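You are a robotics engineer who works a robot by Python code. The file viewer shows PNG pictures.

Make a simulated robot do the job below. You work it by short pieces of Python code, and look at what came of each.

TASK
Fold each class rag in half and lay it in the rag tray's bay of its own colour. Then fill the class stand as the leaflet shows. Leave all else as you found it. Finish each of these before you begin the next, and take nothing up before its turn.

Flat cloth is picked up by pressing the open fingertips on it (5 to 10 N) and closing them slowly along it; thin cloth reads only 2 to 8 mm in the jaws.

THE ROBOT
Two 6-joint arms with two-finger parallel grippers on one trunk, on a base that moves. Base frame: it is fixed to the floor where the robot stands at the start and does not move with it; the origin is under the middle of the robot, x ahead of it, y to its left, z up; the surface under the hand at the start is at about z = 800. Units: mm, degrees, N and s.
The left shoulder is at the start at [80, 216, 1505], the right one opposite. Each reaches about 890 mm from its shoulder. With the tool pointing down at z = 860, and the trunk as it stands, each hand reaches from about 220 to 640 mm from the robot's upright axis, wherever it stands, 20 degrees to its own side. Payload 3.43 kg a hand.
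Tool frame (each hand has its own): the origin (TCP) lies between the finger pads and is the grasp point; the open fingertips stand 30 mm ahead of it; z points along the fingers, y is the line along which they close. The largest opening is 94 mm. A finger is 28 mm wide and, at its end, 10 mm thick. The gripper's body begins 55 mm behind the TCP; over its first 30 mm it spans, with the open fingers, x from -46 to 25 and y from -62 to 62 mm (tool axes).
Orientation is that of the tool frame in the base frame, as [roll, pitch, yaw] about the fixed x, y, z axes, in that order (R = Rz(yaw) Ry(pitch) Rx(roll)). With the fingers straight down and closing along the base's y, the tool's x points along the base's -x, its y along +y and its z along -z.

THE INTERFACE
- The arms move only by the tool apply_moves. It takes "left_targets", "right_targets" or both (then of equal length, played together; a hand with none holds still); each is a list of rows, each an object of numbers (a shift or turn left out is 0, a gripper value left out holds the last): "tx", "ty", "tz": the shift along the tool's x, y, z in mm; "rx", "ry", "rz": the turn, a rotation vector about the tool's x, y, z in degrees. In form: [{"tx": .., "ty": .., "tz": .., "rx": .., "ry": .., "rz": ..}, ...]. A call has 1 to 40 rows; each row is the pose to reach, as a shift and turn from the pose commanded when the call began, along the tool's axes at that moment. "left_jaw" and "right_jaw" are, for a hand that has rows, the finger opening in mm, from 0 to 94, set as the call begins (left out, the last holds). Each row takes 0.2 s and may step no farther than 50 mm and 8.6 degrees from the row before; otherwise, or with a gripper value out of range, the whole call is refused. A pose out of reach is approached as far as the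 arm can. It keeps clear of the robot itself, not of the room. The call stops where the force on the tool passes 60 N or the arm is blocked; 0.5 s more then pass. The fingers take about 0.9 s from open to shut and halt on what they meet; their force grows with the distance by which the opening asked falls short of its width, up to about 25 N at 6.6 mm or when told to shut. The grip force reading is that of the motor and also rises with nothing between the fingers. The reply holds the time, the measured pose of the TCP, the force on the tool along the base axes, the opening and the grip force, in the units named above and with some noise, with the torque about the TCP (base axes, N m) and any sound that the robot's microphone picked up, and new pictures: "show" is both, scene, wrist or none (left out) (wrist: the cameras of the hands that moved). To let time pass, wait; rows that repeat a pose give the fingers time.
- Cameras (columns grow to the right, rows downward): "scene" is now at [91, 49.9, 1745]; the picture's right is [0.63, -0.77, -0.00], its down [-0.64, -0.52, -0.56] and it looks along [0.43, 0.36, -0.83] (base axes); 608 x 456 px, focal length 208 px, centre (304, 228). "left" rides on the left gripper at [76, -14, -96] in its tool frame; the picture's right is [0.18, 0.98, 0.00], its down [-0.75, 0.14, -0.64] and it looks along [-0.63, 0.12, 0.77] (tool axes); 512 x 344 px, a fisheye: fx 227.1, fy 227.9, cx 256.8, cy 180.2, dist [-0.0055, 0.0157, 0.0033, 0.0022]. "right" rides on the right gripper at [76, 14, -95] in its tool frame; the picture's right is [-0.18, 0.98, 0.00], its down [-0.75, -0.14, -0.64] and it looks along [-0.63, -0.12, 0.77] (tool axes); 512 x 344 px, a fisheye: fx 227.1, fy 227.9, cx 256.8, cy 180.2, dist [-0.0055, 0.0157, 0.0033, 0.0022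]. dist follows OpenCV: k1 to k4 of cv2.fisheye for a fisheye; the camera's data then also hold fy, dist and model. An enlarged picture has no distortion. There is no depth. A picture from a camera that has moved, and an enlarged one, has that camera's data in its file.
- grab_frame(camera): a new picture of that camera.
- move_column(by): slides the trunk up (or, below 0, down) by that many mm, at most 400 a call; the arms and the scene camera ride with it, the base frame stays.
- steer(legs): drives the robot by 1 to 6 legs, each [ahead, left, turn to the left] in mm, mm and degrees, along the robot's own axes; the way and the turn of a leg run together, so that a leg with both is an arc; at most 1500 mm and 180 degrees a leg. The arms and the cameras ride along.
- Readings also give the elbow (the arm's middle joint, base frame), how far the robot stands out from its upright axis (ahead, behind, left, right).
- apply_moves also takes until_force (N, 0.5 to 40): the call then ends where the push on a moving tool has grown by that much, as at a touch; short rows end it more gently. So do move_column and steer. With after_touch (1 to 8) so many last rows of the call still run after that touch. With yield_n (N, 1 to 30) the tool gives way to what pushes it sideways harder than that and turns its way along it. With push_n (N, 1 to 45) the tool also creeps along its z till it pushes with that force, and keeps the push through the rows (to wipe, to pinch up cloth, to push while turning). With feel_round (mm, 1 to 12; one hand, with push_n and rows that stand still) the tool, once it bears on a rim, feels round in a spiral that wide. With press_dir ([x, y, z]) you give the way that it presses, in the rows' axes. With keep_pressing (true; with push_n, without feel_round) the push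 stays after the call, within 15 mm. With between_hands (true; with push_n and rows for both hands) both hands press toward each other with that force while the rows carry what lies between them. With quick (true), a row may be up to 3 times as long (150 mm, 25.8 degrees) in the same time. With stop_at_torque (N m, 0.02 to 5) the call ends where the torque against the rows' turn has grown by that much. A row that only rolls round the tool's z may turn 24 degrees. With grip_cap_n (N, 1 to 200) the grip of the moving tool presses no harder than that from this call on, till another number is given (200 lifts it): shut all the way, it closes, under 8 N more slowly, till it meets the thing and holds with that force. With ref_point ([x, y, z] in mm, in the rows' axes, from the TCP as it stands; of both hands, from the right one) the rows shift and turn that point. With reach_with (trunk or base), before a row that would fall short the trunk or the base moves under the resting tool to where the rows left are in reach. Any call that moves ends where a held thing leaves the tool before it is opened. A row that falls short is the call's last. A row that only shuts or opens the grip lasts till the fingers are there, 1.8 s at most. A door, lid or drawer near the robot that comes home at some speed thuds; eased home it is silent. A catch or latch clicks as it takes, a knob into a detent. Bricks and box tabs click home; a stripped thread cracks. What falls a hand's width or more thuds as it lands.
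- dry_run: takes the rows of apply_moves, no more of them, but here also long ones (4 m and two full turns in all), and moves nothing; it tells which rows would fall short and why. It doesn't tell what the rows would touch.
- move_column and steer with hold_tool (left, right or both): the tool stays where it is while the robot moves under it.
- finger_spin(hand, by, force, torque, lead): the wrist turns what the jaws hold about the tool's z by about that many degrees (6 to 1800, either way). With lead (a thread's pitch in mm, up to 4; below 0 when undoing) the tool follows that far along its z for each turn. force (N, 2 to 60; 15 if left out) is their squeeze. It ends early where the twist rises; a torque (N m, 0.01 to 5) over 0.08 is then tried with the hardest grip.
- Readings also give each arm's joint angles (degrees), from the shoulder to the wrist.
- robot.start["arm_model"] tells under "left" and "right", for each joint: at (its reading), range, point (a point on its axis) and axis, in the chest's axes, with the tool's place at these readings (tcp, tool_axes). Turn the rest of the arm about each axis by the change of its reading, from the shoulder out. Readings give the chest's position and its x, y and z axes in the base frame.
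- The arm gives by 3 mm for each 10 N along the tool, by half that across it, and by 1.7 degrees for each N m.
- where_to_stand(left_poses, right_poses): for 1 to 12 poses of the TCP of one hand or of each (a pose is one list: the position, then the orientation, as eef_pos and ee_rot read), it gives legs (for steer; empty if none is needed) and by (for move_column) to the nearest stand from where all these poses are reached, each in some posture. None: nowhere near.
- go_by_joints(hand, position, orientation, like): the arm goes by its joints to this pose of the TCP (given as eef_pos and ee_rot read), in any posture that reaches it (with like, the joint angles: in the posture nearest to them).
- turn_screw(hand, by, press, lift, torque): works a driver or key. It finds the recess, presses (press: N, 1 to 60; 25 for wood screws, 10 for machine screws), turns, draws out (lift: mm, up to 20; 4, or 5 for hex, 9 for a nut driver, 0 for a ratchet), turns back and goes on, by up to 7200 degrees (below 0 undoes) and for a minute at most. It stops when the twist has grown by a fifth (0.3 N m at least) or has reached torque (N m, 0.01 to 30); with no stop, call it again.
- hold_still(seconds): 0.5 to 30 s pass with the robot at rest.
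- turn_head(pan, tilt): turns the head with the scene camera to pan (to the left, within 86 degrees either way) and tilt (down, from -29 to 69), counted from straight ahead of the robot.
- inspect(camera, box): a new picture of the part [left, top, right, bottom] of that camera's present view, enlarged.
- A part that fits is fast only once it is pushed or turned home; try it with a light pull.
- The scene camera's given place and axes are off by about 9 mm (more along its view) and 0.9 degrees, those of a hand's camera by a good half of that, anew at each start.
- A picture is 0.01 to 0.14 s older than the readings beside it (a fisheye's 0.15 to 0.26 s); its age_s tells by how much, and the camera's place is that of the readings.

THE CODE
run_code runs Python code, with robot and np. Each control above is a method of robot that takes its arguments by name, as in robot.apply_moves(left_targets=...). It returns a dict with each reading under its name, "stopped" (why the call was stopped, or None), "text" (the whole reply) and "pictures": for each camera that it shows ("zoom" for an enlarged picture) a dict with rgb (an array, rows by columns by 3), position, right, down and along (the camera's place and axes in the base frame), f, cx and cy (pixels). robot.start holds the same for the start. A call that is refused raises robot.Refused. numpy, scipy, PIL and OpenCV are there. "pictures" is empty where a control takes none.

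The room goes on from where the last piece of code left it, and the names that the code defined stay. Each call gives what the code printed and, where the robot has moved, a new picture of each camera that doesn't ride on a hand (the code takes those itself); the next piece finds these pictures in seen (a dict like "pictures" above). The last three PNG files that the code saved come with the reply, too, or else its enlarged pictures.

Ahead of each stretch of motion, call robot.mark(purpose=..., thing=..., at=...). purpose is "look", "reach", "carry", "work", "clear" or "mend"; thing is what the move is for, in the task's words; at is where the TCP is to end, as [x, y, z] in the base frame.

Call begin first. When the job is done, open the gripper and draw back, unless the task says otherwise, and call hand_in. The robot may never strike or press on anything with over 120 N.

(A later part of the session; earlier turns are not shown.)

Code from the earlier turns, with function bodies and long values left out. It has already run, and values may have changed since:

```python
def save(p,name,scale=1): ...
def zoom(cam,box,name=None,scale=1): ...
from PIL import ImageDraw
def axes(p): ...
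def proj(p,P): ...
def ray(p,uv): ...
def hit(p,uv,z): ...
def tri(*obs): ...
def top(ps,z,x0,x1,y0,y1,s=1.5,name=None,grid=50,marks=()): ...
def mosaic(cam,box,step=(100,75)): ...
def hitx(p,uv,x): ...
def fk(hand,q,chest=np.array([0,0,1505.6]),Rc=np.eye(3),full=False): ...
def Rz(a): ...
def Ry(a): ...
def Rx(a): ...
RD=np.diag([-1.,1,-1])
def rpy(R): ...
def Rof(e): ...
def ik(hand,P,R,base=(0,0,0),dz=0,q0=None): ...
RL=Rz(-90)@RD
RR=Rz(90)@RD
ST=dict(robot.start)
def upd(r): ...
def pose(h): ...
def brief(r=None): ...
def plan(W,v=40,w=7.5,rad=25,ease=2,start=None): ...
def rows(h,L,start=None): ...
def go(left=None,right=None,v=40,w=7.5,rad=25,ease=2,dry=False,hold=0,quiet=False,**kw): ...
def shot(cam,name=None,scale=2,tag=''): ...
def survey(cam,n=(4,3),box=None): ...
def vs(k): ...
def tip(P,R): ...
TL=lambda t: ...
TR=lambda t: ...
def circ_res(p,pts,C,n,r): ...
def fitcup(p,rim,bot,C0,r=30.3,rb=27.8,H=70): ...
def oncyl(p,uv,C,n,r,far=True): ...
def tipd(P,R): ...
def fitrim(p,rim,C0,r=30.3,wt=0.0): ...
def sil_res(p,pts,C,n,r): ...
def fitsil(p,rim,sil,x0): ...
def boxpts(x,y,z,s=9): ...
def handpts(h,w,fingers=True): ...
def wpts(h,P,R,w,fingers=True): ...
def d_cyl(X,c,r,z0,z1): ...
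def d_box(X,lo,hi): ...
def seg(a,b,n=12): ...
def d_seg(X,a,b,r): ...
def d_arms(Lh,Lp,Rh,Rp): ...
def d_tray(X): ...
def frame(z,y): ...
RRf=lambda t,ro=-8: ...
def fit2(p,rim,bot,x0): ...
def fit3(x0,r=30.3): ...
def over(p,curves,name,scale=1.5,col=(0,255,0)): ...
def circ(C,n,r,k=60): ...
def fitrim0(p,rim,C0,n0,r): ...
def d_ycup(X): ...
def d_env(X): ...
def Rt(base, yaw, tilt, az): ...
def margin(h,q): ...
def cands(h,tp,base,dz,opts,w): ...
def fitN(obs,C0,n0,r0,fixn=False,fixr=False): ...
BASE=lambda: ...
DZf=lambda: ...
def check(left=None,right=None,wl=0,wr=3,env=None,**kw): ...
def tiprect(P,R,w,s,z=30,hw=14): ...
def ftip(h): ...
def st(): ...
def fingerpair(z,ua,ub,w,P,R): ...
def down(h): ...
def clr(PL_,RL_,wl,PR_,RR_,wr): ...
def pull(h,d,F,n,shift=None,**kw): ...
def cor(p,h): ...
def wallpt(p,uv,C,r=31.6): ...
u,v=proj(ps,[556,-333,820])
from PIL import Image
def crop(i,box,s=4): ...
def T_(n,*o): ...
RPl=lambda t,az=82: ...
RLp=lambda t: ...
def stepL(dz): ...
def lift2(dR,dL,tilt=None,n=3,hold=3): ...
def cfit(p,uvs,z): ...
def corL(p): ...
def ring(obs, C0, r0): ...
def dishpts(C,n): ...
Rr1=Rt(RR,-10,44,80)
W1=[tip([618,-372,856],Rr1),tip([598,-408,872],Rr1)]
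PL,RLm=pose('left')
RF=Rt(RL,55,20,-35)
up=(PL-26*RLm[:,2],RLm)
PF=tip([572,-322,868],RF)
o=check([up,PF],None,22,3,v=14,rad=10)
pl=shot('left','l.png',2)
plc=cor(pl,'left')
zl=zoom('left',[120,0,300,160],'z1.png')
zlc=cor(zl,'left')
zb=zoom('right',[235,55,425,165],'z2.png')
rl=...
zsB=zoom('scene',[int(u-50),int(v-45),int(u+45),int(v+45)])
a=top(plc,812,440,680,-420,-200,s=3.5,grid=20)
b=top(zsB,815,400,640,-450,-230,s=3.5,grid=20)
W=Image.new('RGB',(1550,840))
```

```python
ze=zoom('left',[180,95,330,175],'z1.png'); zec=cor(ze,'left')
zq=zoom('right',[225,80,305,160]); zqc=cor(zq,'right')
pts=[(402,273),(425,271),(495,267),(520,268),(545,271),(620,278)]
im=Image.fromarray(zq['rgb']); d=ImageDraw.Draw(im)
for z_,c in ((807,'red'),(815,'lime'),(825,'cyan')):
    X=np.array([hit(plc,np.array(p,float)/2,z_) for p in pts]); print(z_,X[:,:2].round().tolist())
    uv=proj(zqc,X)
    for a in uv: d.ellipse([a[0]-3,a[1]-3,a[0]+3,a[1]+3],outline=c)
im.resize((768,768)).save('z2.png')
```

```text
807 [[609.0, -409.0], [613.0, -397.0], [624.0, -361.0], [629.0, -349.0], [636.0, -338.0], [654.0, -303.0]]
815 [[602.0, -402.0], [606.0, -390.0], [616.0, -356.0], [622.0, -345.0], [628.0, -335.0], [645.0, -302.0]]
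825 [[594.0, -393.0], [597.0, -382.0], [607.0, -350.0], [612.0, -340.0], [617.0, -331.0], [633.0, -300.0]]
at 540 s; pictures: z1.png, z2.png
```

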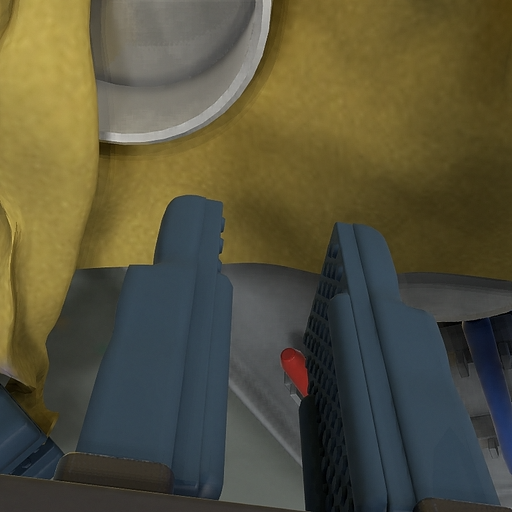

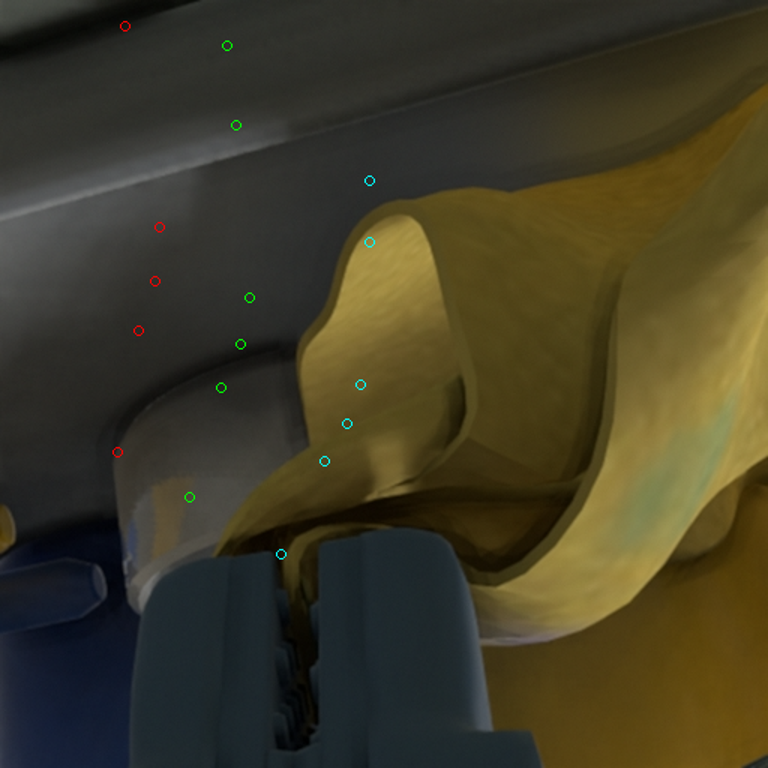

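```python
RF=Rt(RL,66,30,-24)
Wa=tip([596,-348,842],RF); Wb=tip([608,-353,817],RF)
PRd=tip([592,-425,868],Rt(RR,-12,48,78))
o=check([Wa,Wb],[PRd,PRd],36,3,v=10,rad=8)
go(left=[Wa,Wb],v=10,rad=8,dry=True)
print(clr(*Wb,36,*pose('right'),3))
```

```text
rows 9 min envL,envR,arms,-ikL,-ikR [18. 88. 29. -0. -0.] at [8 0 8 4 5]
dry 9 rows: every row is in reach
{'ik': (0, 0), 'elbow': (41, 61), 'env': (18, 87), 'arms': 18, 'zmin': (810, 863)}
at 540 s; pictures: scene
```

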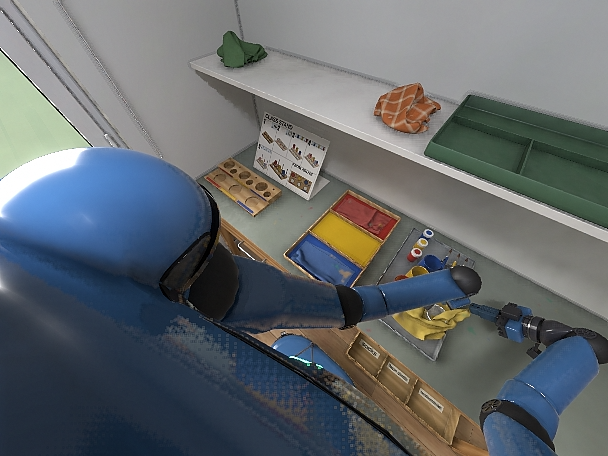

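```python
robot.mark(purpose='mend',thing='yellow rag',at=[float(x) for x in Wb[0]])
r=go(left=[Wa,Wb],v=10,rad=8,left_jaw=36,until_force=4,quiet=True); st()
z0=zoom('left',[170,60,350,220],'z2.png')
if ftip('left')[2]<823:
    r=upd(robot.apply_moves(left_targets=[{}]*6,left_jaw=0,grip_cap_n=20)); st()
zl=zoom('left',[120,10,350,220],'z1.png'); zlc=cor(zl,'left')
zq=zoom('right',[215,60,345,170],'z3.png')
```

```text
t 543.6 None | L tip [ 608.  -352.6  816.7] F [-2.1, -0.4, 2.4] w 36.3 | R tip [ 599.4 -406.9  873.3] F [-0.4, -0.1, 0.2] w 2.1
t 546.1 None | L tip [ 608.6 -351.   815.4] F [0.1, -0.4, 0.6] w 0.0 | R tip [ 599.7 -406.9  873.1] F [-0.3, -0.1, 0.5] w 2.1
at 546 s; pictures: scene, z2.png, z1.png, z3.png
```

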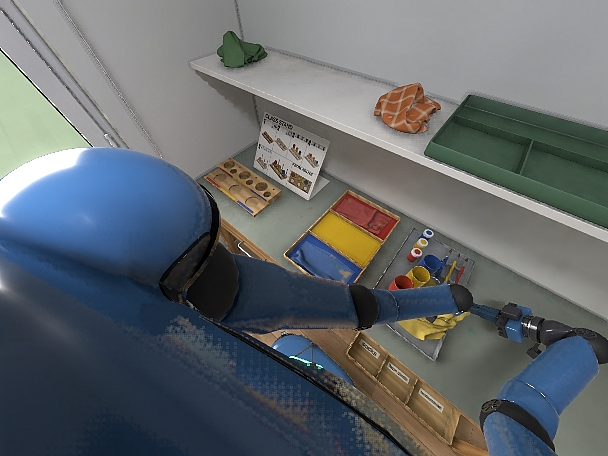

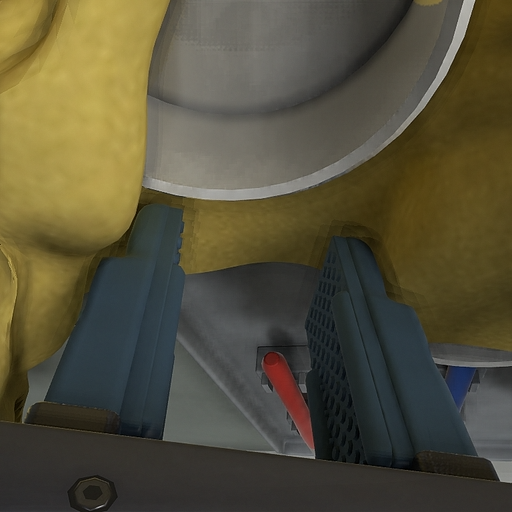

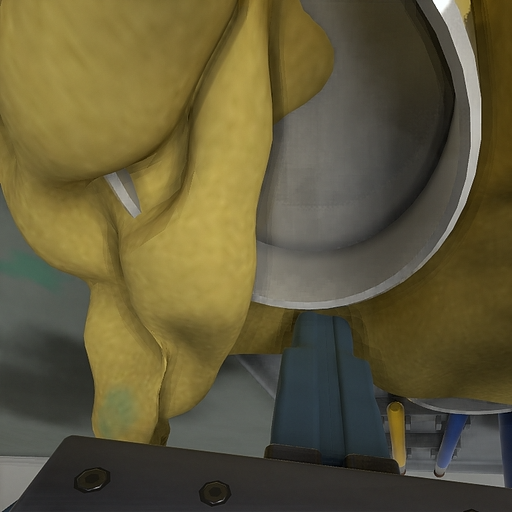

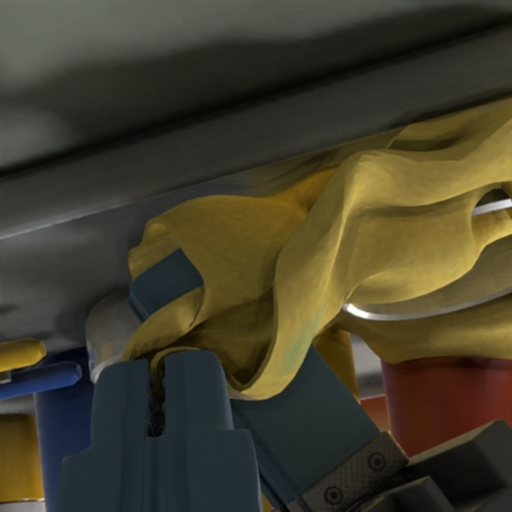

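```python
PL,RLm=pose('left')
RH=Rt(RL,-15,12,-95)
up=(PL-34*RLm[:,2],RLm); PHa=tip([520,-335,850],RH)
Rr2=Rt(RR,-10,34,82)
PRa=tip([606,-410,850],Rr2); PRb=tip([614,-412,826],Rr2)
o=check([up,PHa],[PRa,PRb],0,3,v=20,rad=12)
print(clr(*tip([514,-337,816],RH),0,*tip([606,-350,806],Rt(RR,-20,6,90)),44),clr(*tip([514,-337,816],RH),0,*tip([606,-350,806],Rt(RD,-20,0,90)),44))
robot.mark(purpose='mend',thing='yellow rag',at=[float(x) for x in PHa[0]])
if o[:,:3].min()>5:
    r=go(left=[up,PHa],right=[PRa,PRb],v=20,rad=12,quiet=True); st()
zl=zoom('left',[150,30,370,220],'z1.png'); zlc=cor(zl,'left')
zs=zoom('scene',[int(u-45),int(v-35),int(u+55),int(v+40)],'z3.png')
```

```text
rows 15 min envL,envR,arms,-ikL,-ikR [16. 62. 26. -0. -0.] at [ 0 14  0  9  4]
{'ik': (0, 0), 'elbow': (48, 62), 'env': (17, 7), 'arms': -11, 'zmin': (813, 803)} {'ik': (0, 0), 'elbow': (48, 62), 'env': (17, 16), 'arms': -32, 'zmin': (813, 806)}
t 549.6 None | L tip [ 519.4 -338.6  851.2] F [-0.8, -0.3, -0.4] w 0.0 | R tip [ 615.6 -410.4  823.9] F [0.3, 0.6, -0.2] w 2.1
at 550 s; pictures: scene, z1.png, z3.png
```

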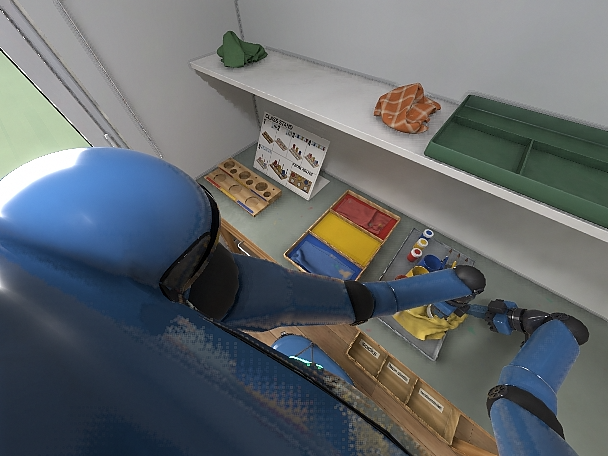

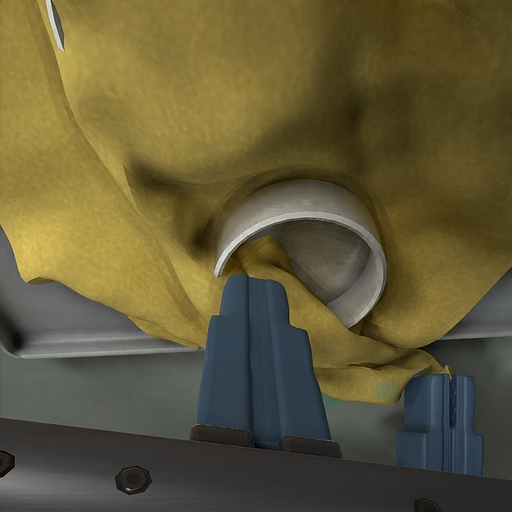

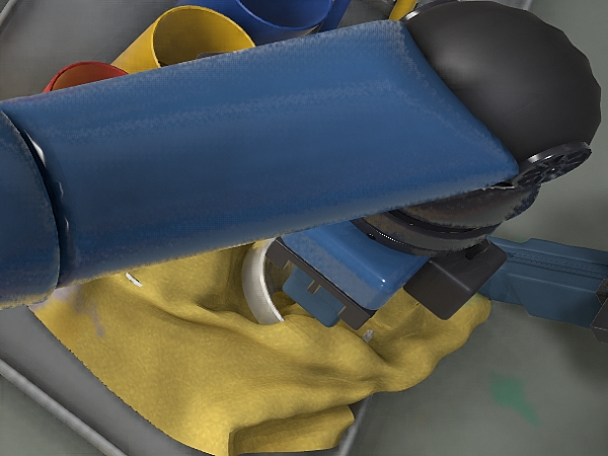

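```python
rl=np.array([[219,270],[232,245],[260,225],[300,215],[340,220],[368,238],[382,265],[378,295],[352,323]],float)
print(fitN([(zlc,rl)],[530,-341,825],[0,0,1],32.8,fixr=True))
RH2=Rt(RL,-15,36,-15)
for tl in (0,8):
    Rp=Rt(RR,-22,tl,68)
    print(tl,clr(*tip([523,-339,821],RH2),0,*tip([610,-342,806],Rp),44),clr(*tip([523,-339,821],RH2),0,*tip([606,-350,850],Rp),44))
for z_ in (807,815,822): print(z_,[hit(zlc,np.array(uv,float),z_)[:2].round().tolist() for uv in ((510,268),(470,315),(440,340),(405,350))])
```

```text
(array([ 539. , -346.6,  822.2]), array([ -5., -10.,  99.]), np.float64(32.8), np.float64(0.15))
0 {'ik': (0, 0), 'elbow': (69, 61), 'env': (33, 2), 'arms': -24, 'zmin': (815, 806)} {'ik': (0, 0), 'elbow': (69, 70), 'env': (33, 26), 'arms': -14, 'zmin': (815, 850)}
8 {'ik': (0, 0), 'elbow': (69, 64), 'env': (33, 4), 'arms': -16, 'zmin': (815, 804)} {'ik': (0, 0), 'elbow': (69, 74), 'env': (33, 28), 'arms': -4, 'zmin': (815, 848)}
807 [[631.0, -355.0], [623.0, -381.0], [614.0, -397.0], [597.0, -403.0]]
815 [[625.0, -349.0], [618.0, -373.0], [609.0, -389.0], [594.0, -394.0]]
822 [[620.0, -343.0], [613.0, -367.0], [605.0, -381.0], [590.0, -387.0]]
at 550 s; pictures: none, as the robot has not moved
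```

```python
res=[]
for yl,tl,az in ((-15,36,-15),(-15,50,-15),(20,36,-20),(70,30,-20),(70,42,-20),(40,36,-50),(40,45,-50),(0,40,-70),(20,45,-70),(55,40,-35)):
    Rl_=Rt(RL,yl,tl,az); a=np.array([np.cos(np.radians(az)),np.sin(np.radians(az)),0])
    tp=np.array([539,-346,814+14*np.sin(np.radians(tl))])-a*(21-14*np.cos(np.radians(tl)))
    for yr,tr,azr in ((-22,8,68),(-22,14,68),(45,8,135),(55,12,145)):
        c=clr(*tip(tp,Rl_),0,*tip([610,-345,807],Rt(RR,yr,tr,azr)),40)
        print((yl,tl,az),(yr,tr,azr),c['ik'],c['elbow'],c['env'],c['arms'],c['zmin'])
```

```text
(-15, 36, -15) (-22, 8, 68) (0, 0) (67, 65) (32, 6) -18 (816, 805)
(-15, 36, -15) (-22, 14, 68) (0, 0) (67, 66) (32, 7) -9 (816, 804)
(-15, 36, -15) (45, 8, 135) (0, 0) (67, 52) (32, 1) -6 (816, 805)
(-15, 36, -15) (55, 12, 145) (0, 0) (67, 43) (32, 2) 11 (816, 804)
(-15, 50, -15) (-22, 8, 68) (0, 0) (69, 65) (34, 6) 16 (817, 805)
(-15, 50, -15) (-22, 14, 68) (0, 0) (69, 66) (34, 7) 21 (817, 804)
(-15, 50, -15) (45, 8, 135) (0, 0) (69, 52) (34, 1) 36 (817, 805)
(-15, 50, -15) (55, 12, 145) (0, 0) (69, 43) (34, 2) 51 (817, 804)
(20, 36, -20) (-22, 8, 68) (0, 0) (69, 65) (53, 6) -8 (812, 805)
(20, 36, -20) (-22, 14, 68) (0, 0) (69, 66) (53, 7) 2 (812, 804)
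(20, 36, -20) (45, 8, 135) (0, 0) (69, 52) (53, 1) 3 (812, 805)
(20, 36, -20) (55, 12, 145) (0, 0) (69, 43) (53, 2) 18 (812, 804)
(70, 30, -20) (-22, 8, 68) (0, 0) (66, 65) (46, 6) -21 (814, 805)
(70, 30, -20) (-22, 14, 68) (0, 0) (66, 66) (46, 7) -10 (814, 804)
(70, 30, -20) (45, 8, 135) (0, 0) (66, 52) (46, 1) -13 (814, 805)
(70, 30, -20) (55, 12, 145) (0, 0) (66, 43) (46, 2) 0 (814, 804)
(70, 42, -20) (-22, 8, 68) (0, 0) (71, 65) (46, 6) 6 (814, 805)
(70, 42, -20) (-22, 14, 68) (0, 0) (71, 66) (46, 7) 14 (814, 804)
(70, 42, -20) (45, 8, 135) (0, 0) (71, 52) (46, 1) 20 (814, 805)
(70, 42, -20) (55, 12, 145) (0, 0) (71, 43) (46, 2) 37 (814, 804)
(40, 36, -50) (-22, 8, 68) (0, 0) (72, 65) (16, 6) 15 (814, 805)
(40, 36, -50) (-22, 14, 68) (0, 0) (72, 66) (16, 7) 16 (814, 804)
(40, 36, -50) (45, 8, 135) (0, 0) (72, 52) (16, 1) 35 (814, 805)
(40, 36, -50) (55, 12, 145) (0, 0) (72, 43) (16, 2) 43 (814, 804)
(40, 45, -50) (-22, 8, 68) (0, 0) (75, 65) (2, 6) 24 (814, 805)
(40, 45, -50) (-22, 14, 68) (0, 0) (75, 66) (2, 7) 24 (814, 804)
(40, 45, -50) (45, 8, 135) (0, 0) (75, 52) (2, 1) 38 (814, 805)
(40, 45, -50) (55, 12, 145) (0, 0) (75, 43) (2, 2) 46 (814, 804)
(0, 40, -70) (-22, 8, 68) (0, 0) (68, 65) (-28, 6) 13 (812, 805)
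(0, 40, -70) (-22, 14, 68) (0, 0) (68, 66) (-28, 7) 21 (812, 804)
(0, 40, -70) (45, 8, 135) (0, 0) (68, 52) (-28, 1) 22 (812, 805)
(0, 40, -70) (55, 12, 145) (0, 0) (68, 43) (-28, 2) 26 (812, 804)
(20, 45, -70) (-22, 8, 68) (0, 0) (68, 65) (2, 6) 18 (814, 805)
(20, 45, -70) (-22, 14, 68) (0, 0) (68, 66) (2, 7) 21 (814, 804)
(20, 45, -70) (45, 8, 135) (0, 0) (68, 52) (2, 1) 35 (814, 805)
(20, 45, -70) (55, 12, 145) (0, 0) (68, 43) (2, 2) 42 (814, 804)
(55, 40, -35) (-22, 8, 68) (0, 0) (74, 65) (24, 6) 25 (814, 805)
(55, 40, -35) (-22, 14, 68) (0, 0) (74, 66) (24, 7) 25 (814, 804)
(55, 40, -35) (45, 8, 135) (0, 0) (74, 52) (24, 1) 39 (814, 805)
(55, 40, -35) (55, 12, 145) (0, 0) (74, 43) (24, 2) 47 (814, 804)
at 550 s; pictures: none, as the robot has not moved
```

```python
RH3=Rt(RL,55,40,-35); aH=np.array([np.cos(np.radians(-35)),np.sin(np.radians(-35)),0])
tpH=np.array([537,-345,823.])-aH*10
Rp=Rt(RR,-22,10,68)
P,R=pose('right')
WL=[tip([522,-336,850],Rt(RL,15,24,-50)),tip(tpH+[-4,3,22],RH3)]
WR=[(P-18*R[:,2]+[0,0,10],R),tip([608,-356,856],Rp)]
o=check(WL,WR,0,44,v=20,rad=12)
robot.mark(purpose='mend',thing='yellow rag',at=[float(x) for x in WR[-1][0]])
if o[:,:3].min()>5:
    upd(robot.apply_moves(right_targets=[{},{}],right_jaw=24))
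    r=go(left=WL,right=WR,v=20,rad=12,right_jaw=42,quiet=True); st()
zl=zoom('left',[150,30,370,220],'z1.png'); zlc=cor(zl,'left')
zr=zoom('right',[160,40,350,220],'z2.png'); zrc=cor(zr,'right')
top(zrc,812,520,680,-440,-280,s=5,grid=10,name='t.png');
```

```text
rows 12 min envL,envR,arms,-ikL,-ikR [26. 35. 39. -0. -0.] at [11 11 11  8  6]
t 553.4 None | L tip [ 525.1 -336.2  844.8] F [0.2, 0.7, -0.3] w 0.0 | R tip [ 605.6 -357.8  855.6] F [-0.2, -0.8, 0.4] w 42.3
at 553 s; pictures: scene, z1.png, z2.png, t.png
```

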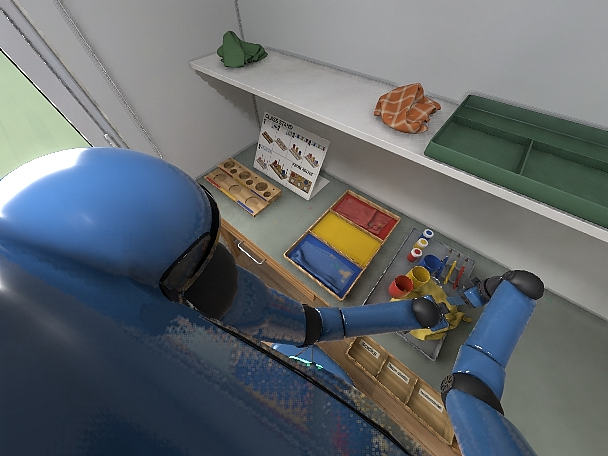

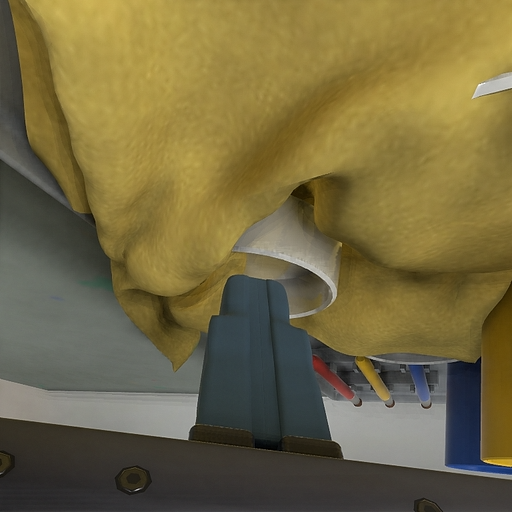

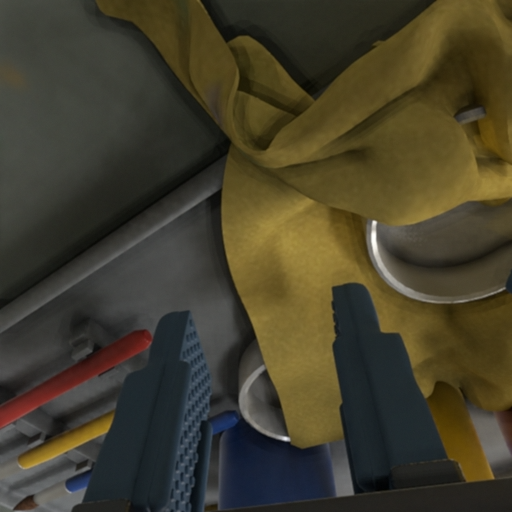

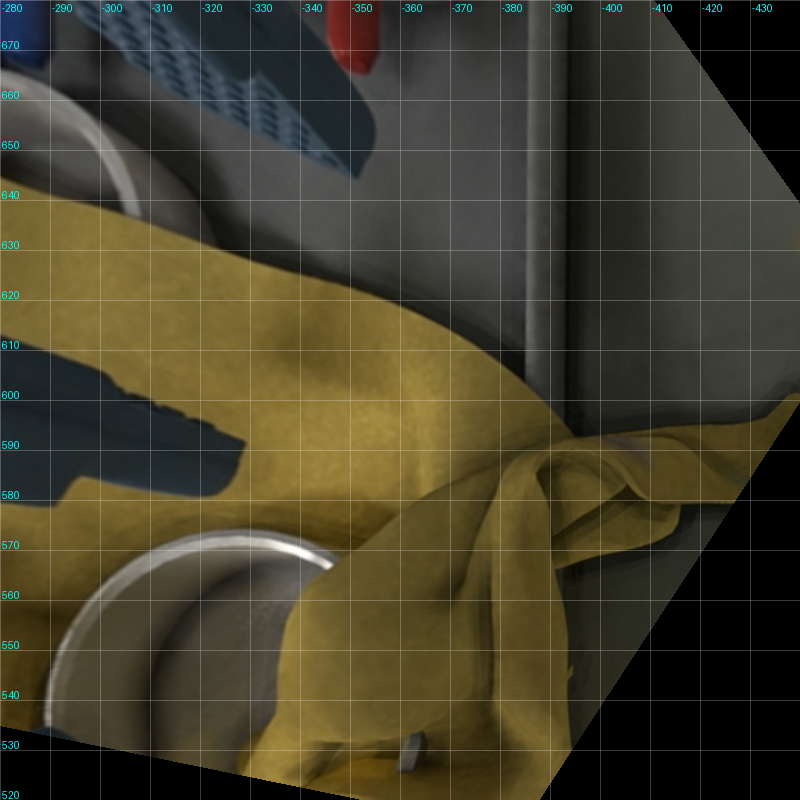

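```python
rr=np.array([[373,222],[374,250],[388,278],[415,295],[450,300],[485,294],[503,285],[470,116]],float)
rl=np.array([[235,250],[265,251],[300,262],[325,277],[333,295],[322,310],[295,316]],float)
f1=fitN([(zrc,rr)],[535,-343,825],[0,0,1],32.8,fixr=True); print(f1)
f2=fitN([(zrc,rr),(zlc,rl)],[535,-343,825],[0,0,1],32.8,fixr=True); print(f2)
print(fitN([(zlc,rl)],[535,-343,825],[0,0,1],32.8,fixr=True))
```

```text
(array([ 538.8, -332. ,  817.3]), array([ -0.,  -8., 100.]), np.float64(32.8), np.float64(0.35))
(array([ 537.4, -341.2,  828.9]), array([  6.,  -2., 100.]), np.float64(32.8), np.float64(2.56))
(array([ 575.6, -355.3,  808.3]), array([ -5.,  -8., 100.]), np.float64(32.8), np.float64(0.34))
at 553 s; pictures: none, as the robot has not moved
```

```python
r=go(left=[tip([529,-338,838],RH3),tip([529,-338,825],RH3)],v=5,rad=4,until_force=2,quiet=True); st()
Rp=Rt(RR,-20,7,70)
Wa=tip([610,-351,826],Rp); Wb=tip([610,-349,804],Rp)
print(clr(*pose('left'),0,*Wb,42))
robot.mark(purpose='mend',thing='yellow rag',at=[float(x) for x in Wb[0]])
r=go(right=[Wa,Wb],v=8,rad=5,until_force=4,quiet=True); st()
zl=zoom('left',[150,30,370,220],'z1.png'); zlc=cor(zl,'left')
zr=zoom('right',[160,40,350,220],'z2.png'); zrc=cor(zr,'right')
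```

```text
t 555.2 None | L tip [ 529.5 -337.4  824. ] F [0.7, 0.3, 0.1] w 0.0 | R tip [ 605.6 -357.8  855.5] F [-0.5, 0.3, -0.4] w 42.3
{'ik': (0, 0), 'elbow': (75, 63), 'env': (22, 6), 'arms': 28, 'zmin': (815, 802)}
t 558.2 stopped in row 9 (right hand): the force on the tool changed by as much as was asked; the commanded pose now lies on the row's line, as far along as the tool got | L tip [ 529.6 -337.2  823.8] F [-0.3, 0.3, -0.1] w 0.0 | R tip [ 610.7 -348.6  808.7] F [0.7, 0.8, 0.3] w 42.3
at 558 s; pictures: scene, z1.png, z2.png
```

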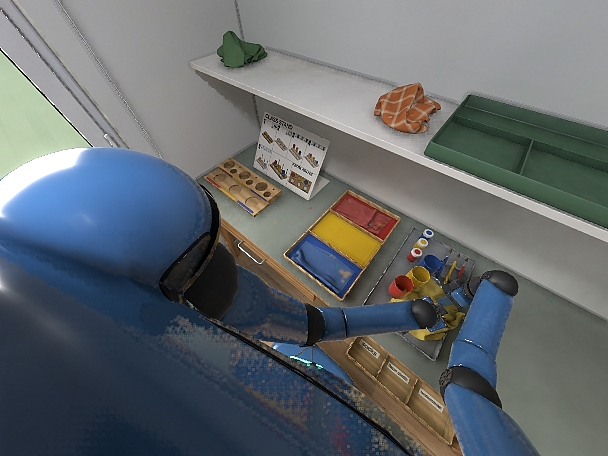

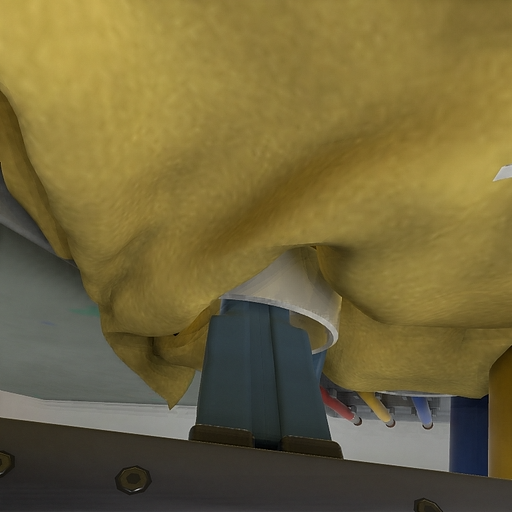

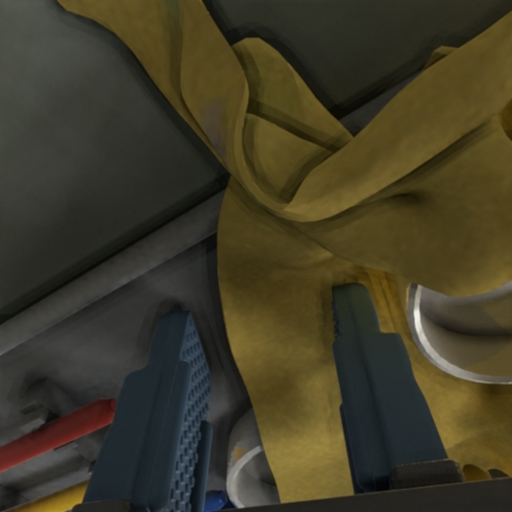

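```python
r=upd(robot.apply_moves(right_targets=[{}]*4,push_n=5)); st()
r=upd(robot.apply_moves(right_targets=[{}]*8,right_jaw=0,grip_cap_n=7)); st()
zr=zoom('right',[160,40,350,220],'z2.png'); zrc=cor(zr,'right')
```

```text
t 559.2 None | L tip [ 529.2 -337.2  824.1] F [-0.5, -0.1, 0.6] w 0.0 | R tip [ 610.5 -348.6  808.4] F [0.0, -0.2, 4.5] w 42.3
t 563.8 None | L tip [ 529.1 -337.3  824.3] F [-0.1, -0.3, 1.0] w 0.0 | R tip [ 610.  -346.4  807.1] F [-1.1, 0.9, 5.3] w 9.0
at 564 s; pictures: scene, z2.png
```

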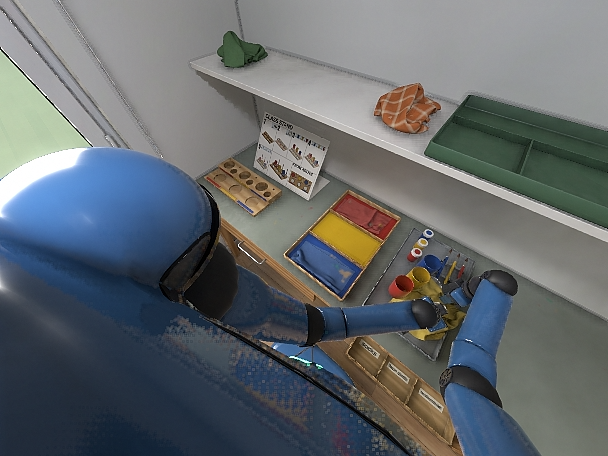

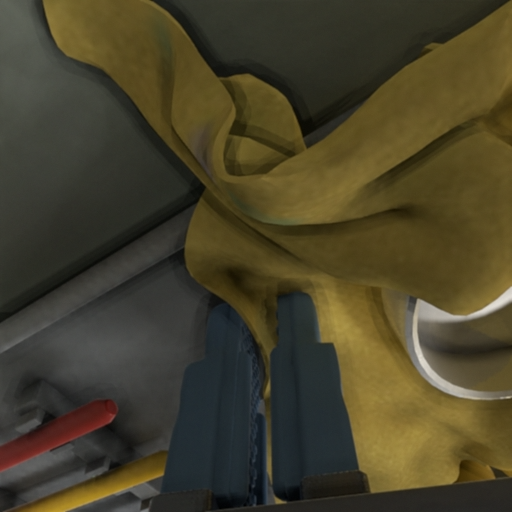

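```python
r=upd(robot.apply_moves(right_targets=[{'tz':-1},{'tz':-2},{'tz':-2},{'tz':-2}],right_jaw=0,grip_cap_n=20)); st()
if ST['right_gripper_width']>1:
    P,R=pose('right'); T=ftip('right')
    W1=[tip([618,-347,815],R),tip([632,-349,820],R)]
    o=check(None,W1,0,4,v=5,rad=4)
    robot.mark(purpose='mend',thing='yellow rag',at=[float(x) for x in W1[-1][0]])
    r=go(right=W1,v=5,rad=4,until_force=8,quiet=True); st()
zl=zoom('left',[150,30,370,220],'z1.png'); zlc=cor(zl,'left')
zr=zoom('right',[200,40,420,220],'z2.png'); zrc=cor(zr,'right')
zs=zoom('scene',[int(u-45),int(v-35),int(u+55),int(v+40)],'z3.png')
```

```text
t 564.8 None | L tip [ 529.4 -337.2  824.4] F [-0.1, -0.7, 0.2] w 0.0 | R tip [ 609.7 -346.4  807.1] F [-1.6, 1.7, 3.7] w 1.8
rows 8 min envL,envR,arms,-ikL,-ikR [22.  2. 33. -0. -0.] at [0 7 0 0 1]
t 566.9 stopped in row 8 (right hand): the force on the tool changed by as much as was asked; the commanded pose now lies on the row's line, as far along as the tool got | L tip [ 532.1 -339.3  825.6] F [3.9, -1.2, 0.4] w 0.0 | R tip [ 623.6 -348.6  817.2] F [-4.1, 1.8, 0.0] w 1.8
at 567 s; pictures: scene, z1.png, z2.png, z3.png
```

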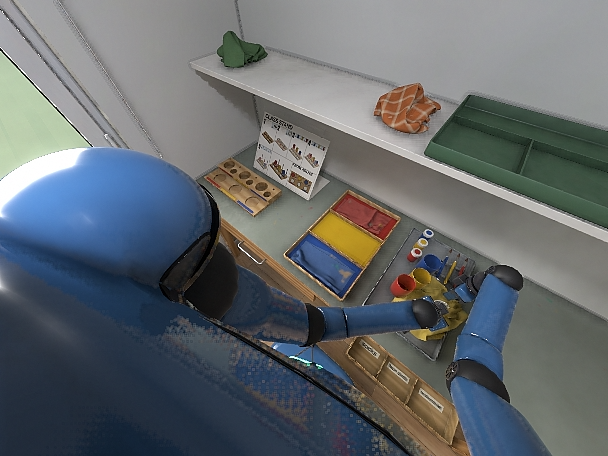

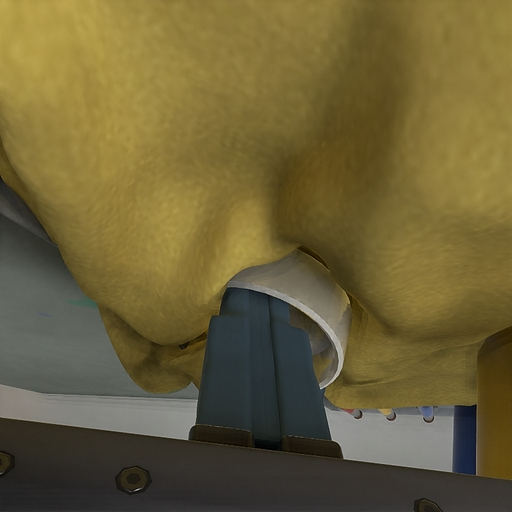

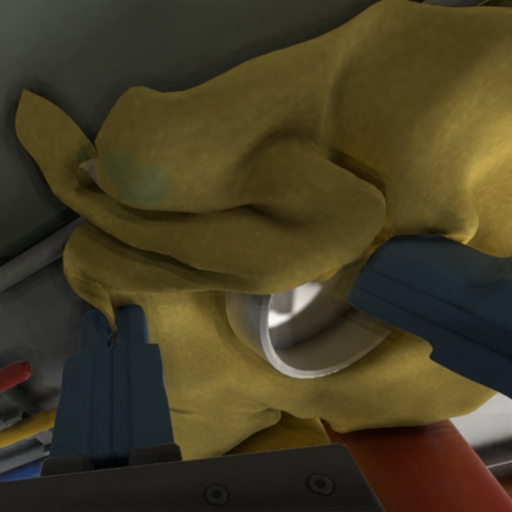

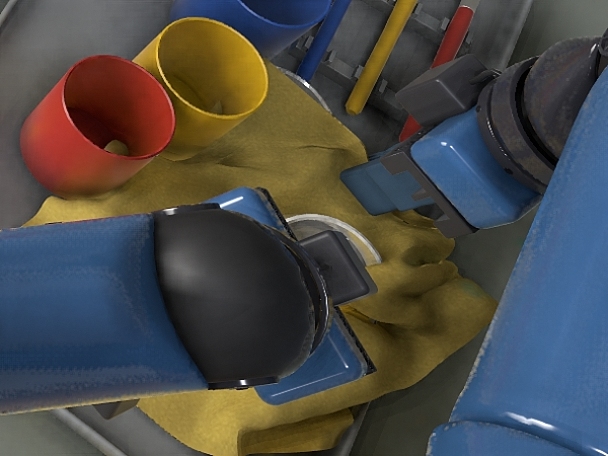

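```python
rr=np.array([[267,298],[265,330],[274,360],[300,375],[335,370],[365,355],[390,335]],float)
rl=np.array([[230,284],[260,287],[295,302],[325,326],[340,352],[335,375],[322,386]],float)
print(fitN([(zrc,rr)],[545,-343,830],[-.2,0,1],32.8,fixr=True))
print(fitN([(zrc,rr),(zlc,rl)],[545,-343,830],[-.2,0,1],32.8,fixr=True))
print(fitN([(zlc,rl)],[545,-343,830],[-.2,0,1],32.8,fixr=True))
z1=zoom('right',[270,115,380,205],'z1.png'); z1c=cor(z1,'right')
z2=zoom('left',[235,110,335,205],'z2.png'); z2c=cor(z2,'left')
z3=zoom('scene',[int(u-8),int(v-15),int(u+28),int(v+15)],'z3.png')
```

```text
(array([ 546.2, -353.6,  842.7]), array([-38.,   4.,  93.]), np.float64(32.8), np.float64(0.15))
(array([ 545.5, -343.2,  833.9]), array([-35.,  -0.,  94.]), np.float64(32.8), np.float64(0.44))
(array([ 560.6, -346.9,  827.6]), array([-39.,  -9.,  92.]), np.float64(32.8), np.float64(0.22))
at 567 s; pictures: z1.png, z2.png, z3.png
```

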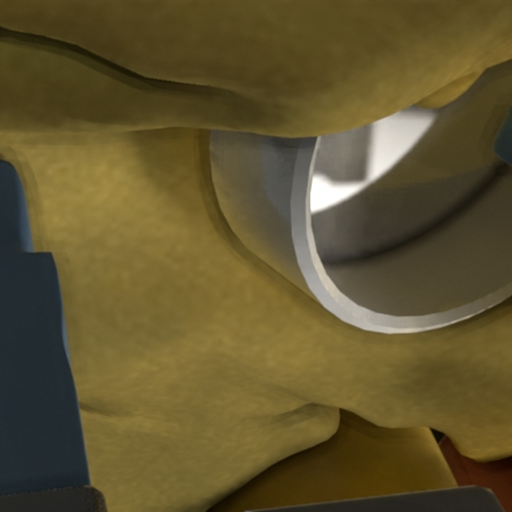

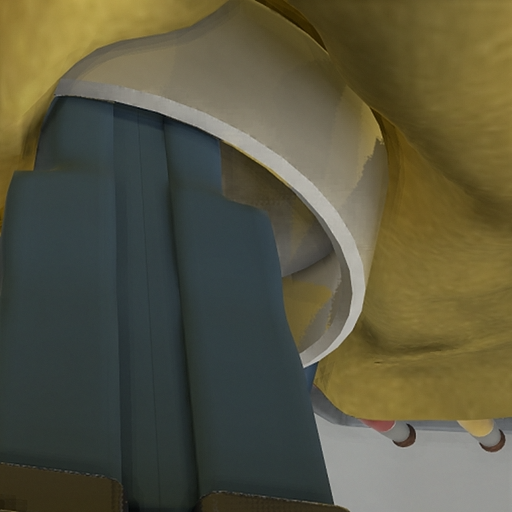

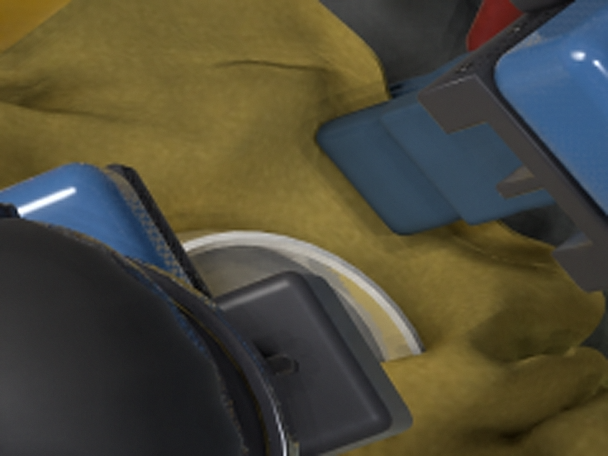

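```python
P,R=pose('right')
W1=[tip([629,-349,824],R),tip([628,-349,842],Rt(RR,-18,14,72)),tip([619,-349,864],Rt(RR,-16,20,76))]
o=check(None,W1,0,3,v=6,rad=6)
robot.mark(purpose='mend',thing='yellow rag',at=[float(x) for x in W1[-1][0]])
if o[:,2].min()>6:
    r=go(right=W1,v=6,rad=6,until_force=10,quiet=True); st()
z2=zoom('left',[170,50,370,230],'z1.png'); z2c=cor(z2,'left')
z1=zoom('right',[220,70,400,220],'z2.png'); z1c=cor(z1,'right')
z3=zoom('scene',[int(u-25),int(v-25),int(u+35),int(v+25)],'z3.png')
```

```text
rows 11 min envL,envR,arms,-ikL,-ikR [23.  6. 39. -0. -0.] at [0 2 0 0 1]
t 569.8 None | L tip [ 532.3 -339.5  825.4] F [3.9, -0.9, 1.5] w 0.0 | R tip [ 618.8 -350.3  863.1] F [-2.8, 1.6, -1.7] w 1.8
at 570 s; pictures: scene, z1.png, z2.png, z3.png
```

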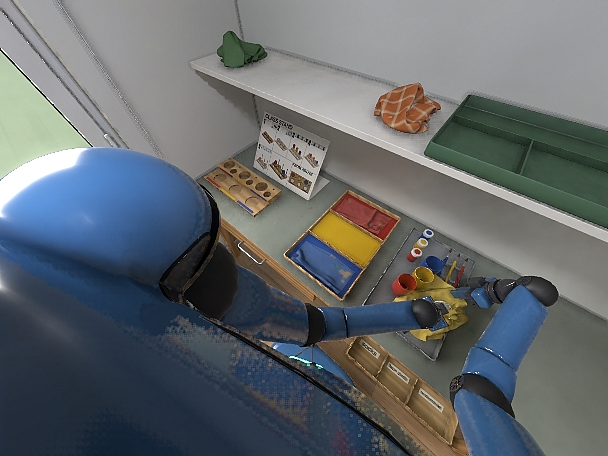

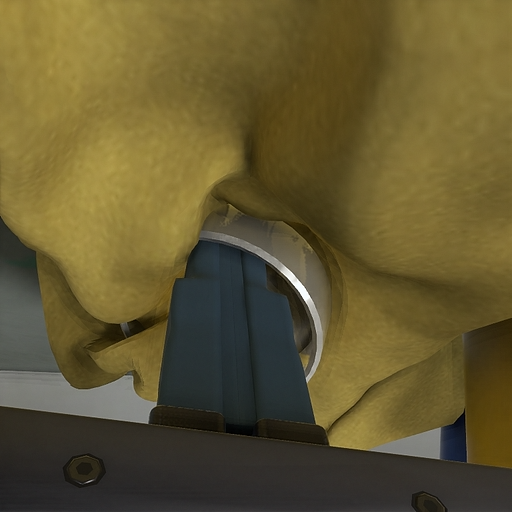

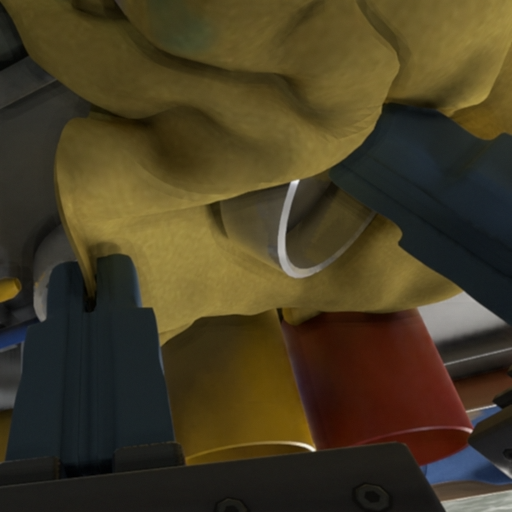

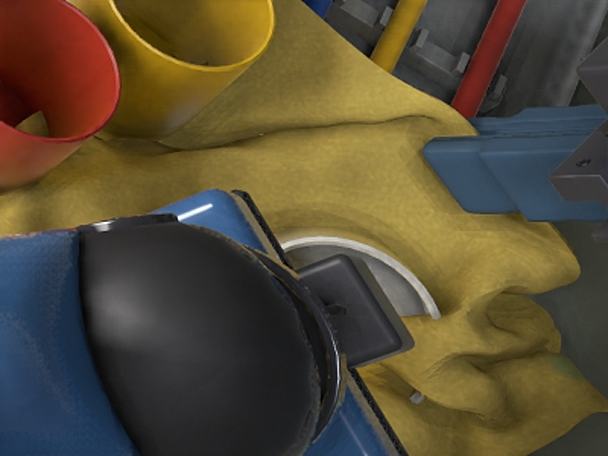

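```python
rr=np.array([[296,182],[285,215],[281,248],[288,268],[305,273],[330,260],[355,238],[372,217]],float)
rl=np.array([[203,235],[235,242],[270,260],[298,286],[315,318],[320,350],[308,378],[125,328]],float)
f=fitN([(z1c,rr),(z2c,rl)],[545,-343,835],[-.5,0,1],32.8,fixr=True); print(f)
print(fitN([(z1c,rr)],[545,-343,835],[-.5,0,1],32.8,fixr=True))
D=dishpts(np.array(f[0]),np.array(f[1])/np.linalg.norm(f[1])); print(D[D[:,2].argmin()],D[D[:,2].argmax()])
z1=zoom('right',[255,100,365,190],'z2.png'); z1c=cor(z1,'right')
print(hit(z1c,np.array([130,230.]),835))
```

```text
(array([ 539.8, -342.6,  841.2]), array([-62.,   6.,  78.]), np.float64(32.8), np.float64(2.21))
(array([ 538.7, -329.5,  832.7]), array([-58.,   7.,  81.]), np.float64(32.8), np.float64(0.26))
[ 526.  -345.4  804.8] [ 578.5 -342.2  846.3]
[ 601.6 -327.5  835. ]
at 570 s; pictures: z2.png
```

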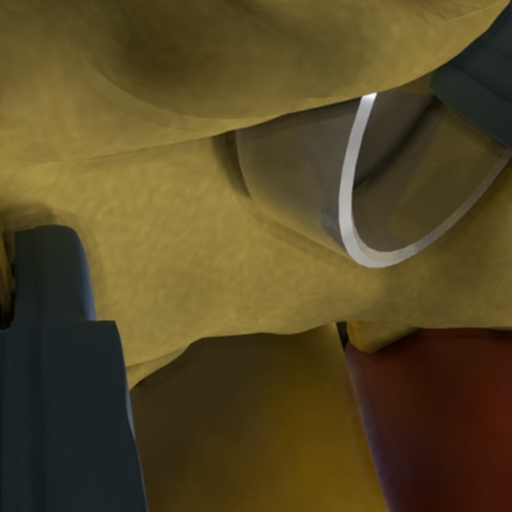

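```python
Rq_=Rt(RR,-14,24,78)
W1=[tip([620,-318,874],Rq_),tip([628,-294,888],Rq_),tip([642,-284,899],Rq_)]
o=check(None,W1,0,3,v=7,rad=10)
robot.mark(purpose='mend',thing='yellow rag',at=[float(x) for x in W1[-1][0]])
if o[:,1:3].min()>6:
    r=go(right=W1,v=7,rad=10,until_force=6,quiet=True); st()
z2=zoom('left',[150,30,390,230],'z1.png'); z2c=cor(z2,'left')
z1=zoom('right',[200,20,420,220],'z2.png'); z1c=cor(z1,'right')
z3=zoom('scene',[int(u-45),int(v-40),int(u+45),int(v+35)],'z3.png')
```

```text
rows 14 min envL,envR,arms,-ikL,-ikR [23. 16. 45. -0. -0.] at [ 0 11  5  0  7]
t 572.6 stopped in row 9 (right hand): the force on the tool changed by as much as was asked; the commanded pose now lies on the row's line, as far along as the tool got | L tip [ 536.  -336.8  829.7] F [4.5, 0.6, 1.8] w 0.0 | R tip [ 619.4 -312.9  874.1] F [-3.9, -0.9, -2.0] w 1.8
at 573 s; pictures: scene, z1.png, z2.png, z3.png
```

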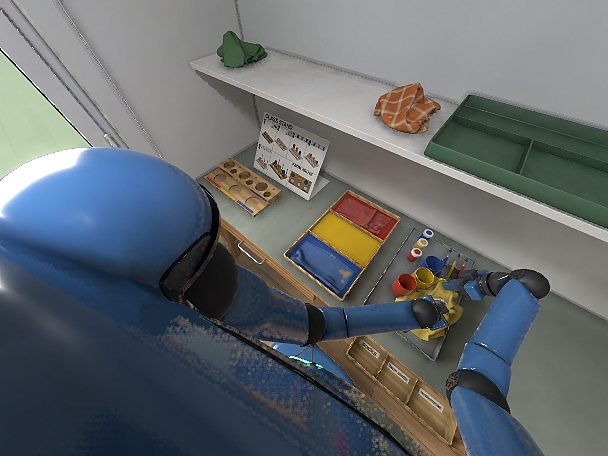

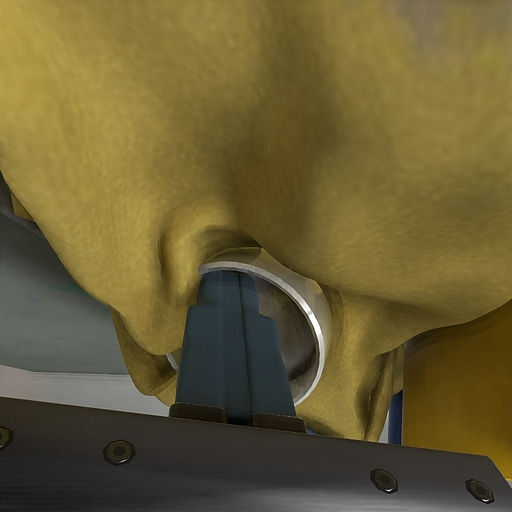

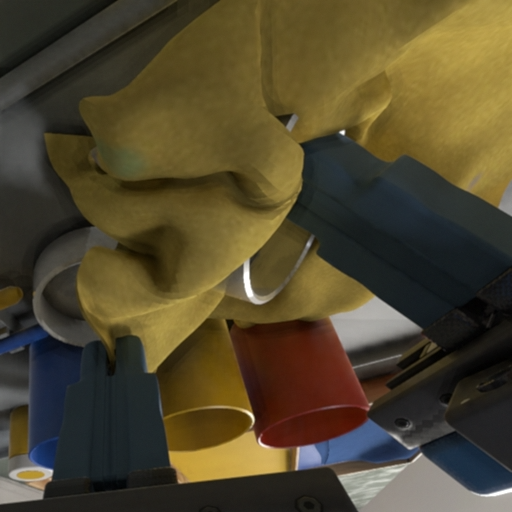

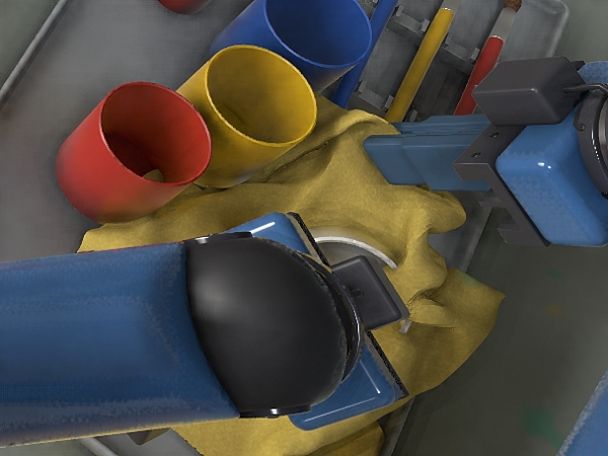

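```python
r=upd(robot.hold_still(seconds=1.0)); print(ST.get('right_mean force'),ST.get('left_mean force'),ST['left_ft_torque'],ST['left_eef_pos'],ST['left_ee_rot'])
za=zoom('left',[215,125,315,225],'z1.png'); zac=cor(za,'left')
zb=zoom('right',[275,45,375,155],'z2.png'); zbc=cor(zb,'right')
rl=np.array([[200,270],[225,264],[260,272],[295,295],[317,330],[322,365],[310,392],[297,402],[170,358]],float)
rr=np.array([[247,262],[247,285],[255,299],[275,293],[297,265],[312,238],[293,120]],float)
f=fitN([(z1c,rr),(z2c,rl)],[545,-343,835],[-.5,0,1],32.8,fixr=True); print(f)
print(fitN([(z2c,rl)],[545,-343,835],[-.5,0,1],32.8,fixr=True),fitN([(z1c,rr)],[545,-343,835],[-.5,0,1],32.8,fixr=True))
D=dishpts(np.array(f[0]),np.array(f[1])/np.linalg.norm(f[1])); print(D[D[:,2].argmin()],D[D[:,2].argmax()])
```

```text
[-4.1, -1.14, -2.69] [4.03, 1.39, 1.69] [-0.01, -0.1, 0.06] [519.6, -325.6, 852.2] [179.0, 41.3, 144.7]
(array([ 540.8, -330.7,  845.3]), array([-71.,   3.,  71.]), np.float64(32.8), np.float64(1.56))
(array([ 541.6, -331.8,  844.1]), array([-70.,   1.,  71.]), np.float64(32.8), np.float64(0.33)) (array([ 585.4, -456.8,  939.5]), array([ 17., -60.,  78.]), np.float64(32.8), np.float64(0.0))
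[ 531.2 -332.3  807.5] [ 578.6 -330.3  854.8]
at 574 s; pictures: scene, z1.png, z2.png
```

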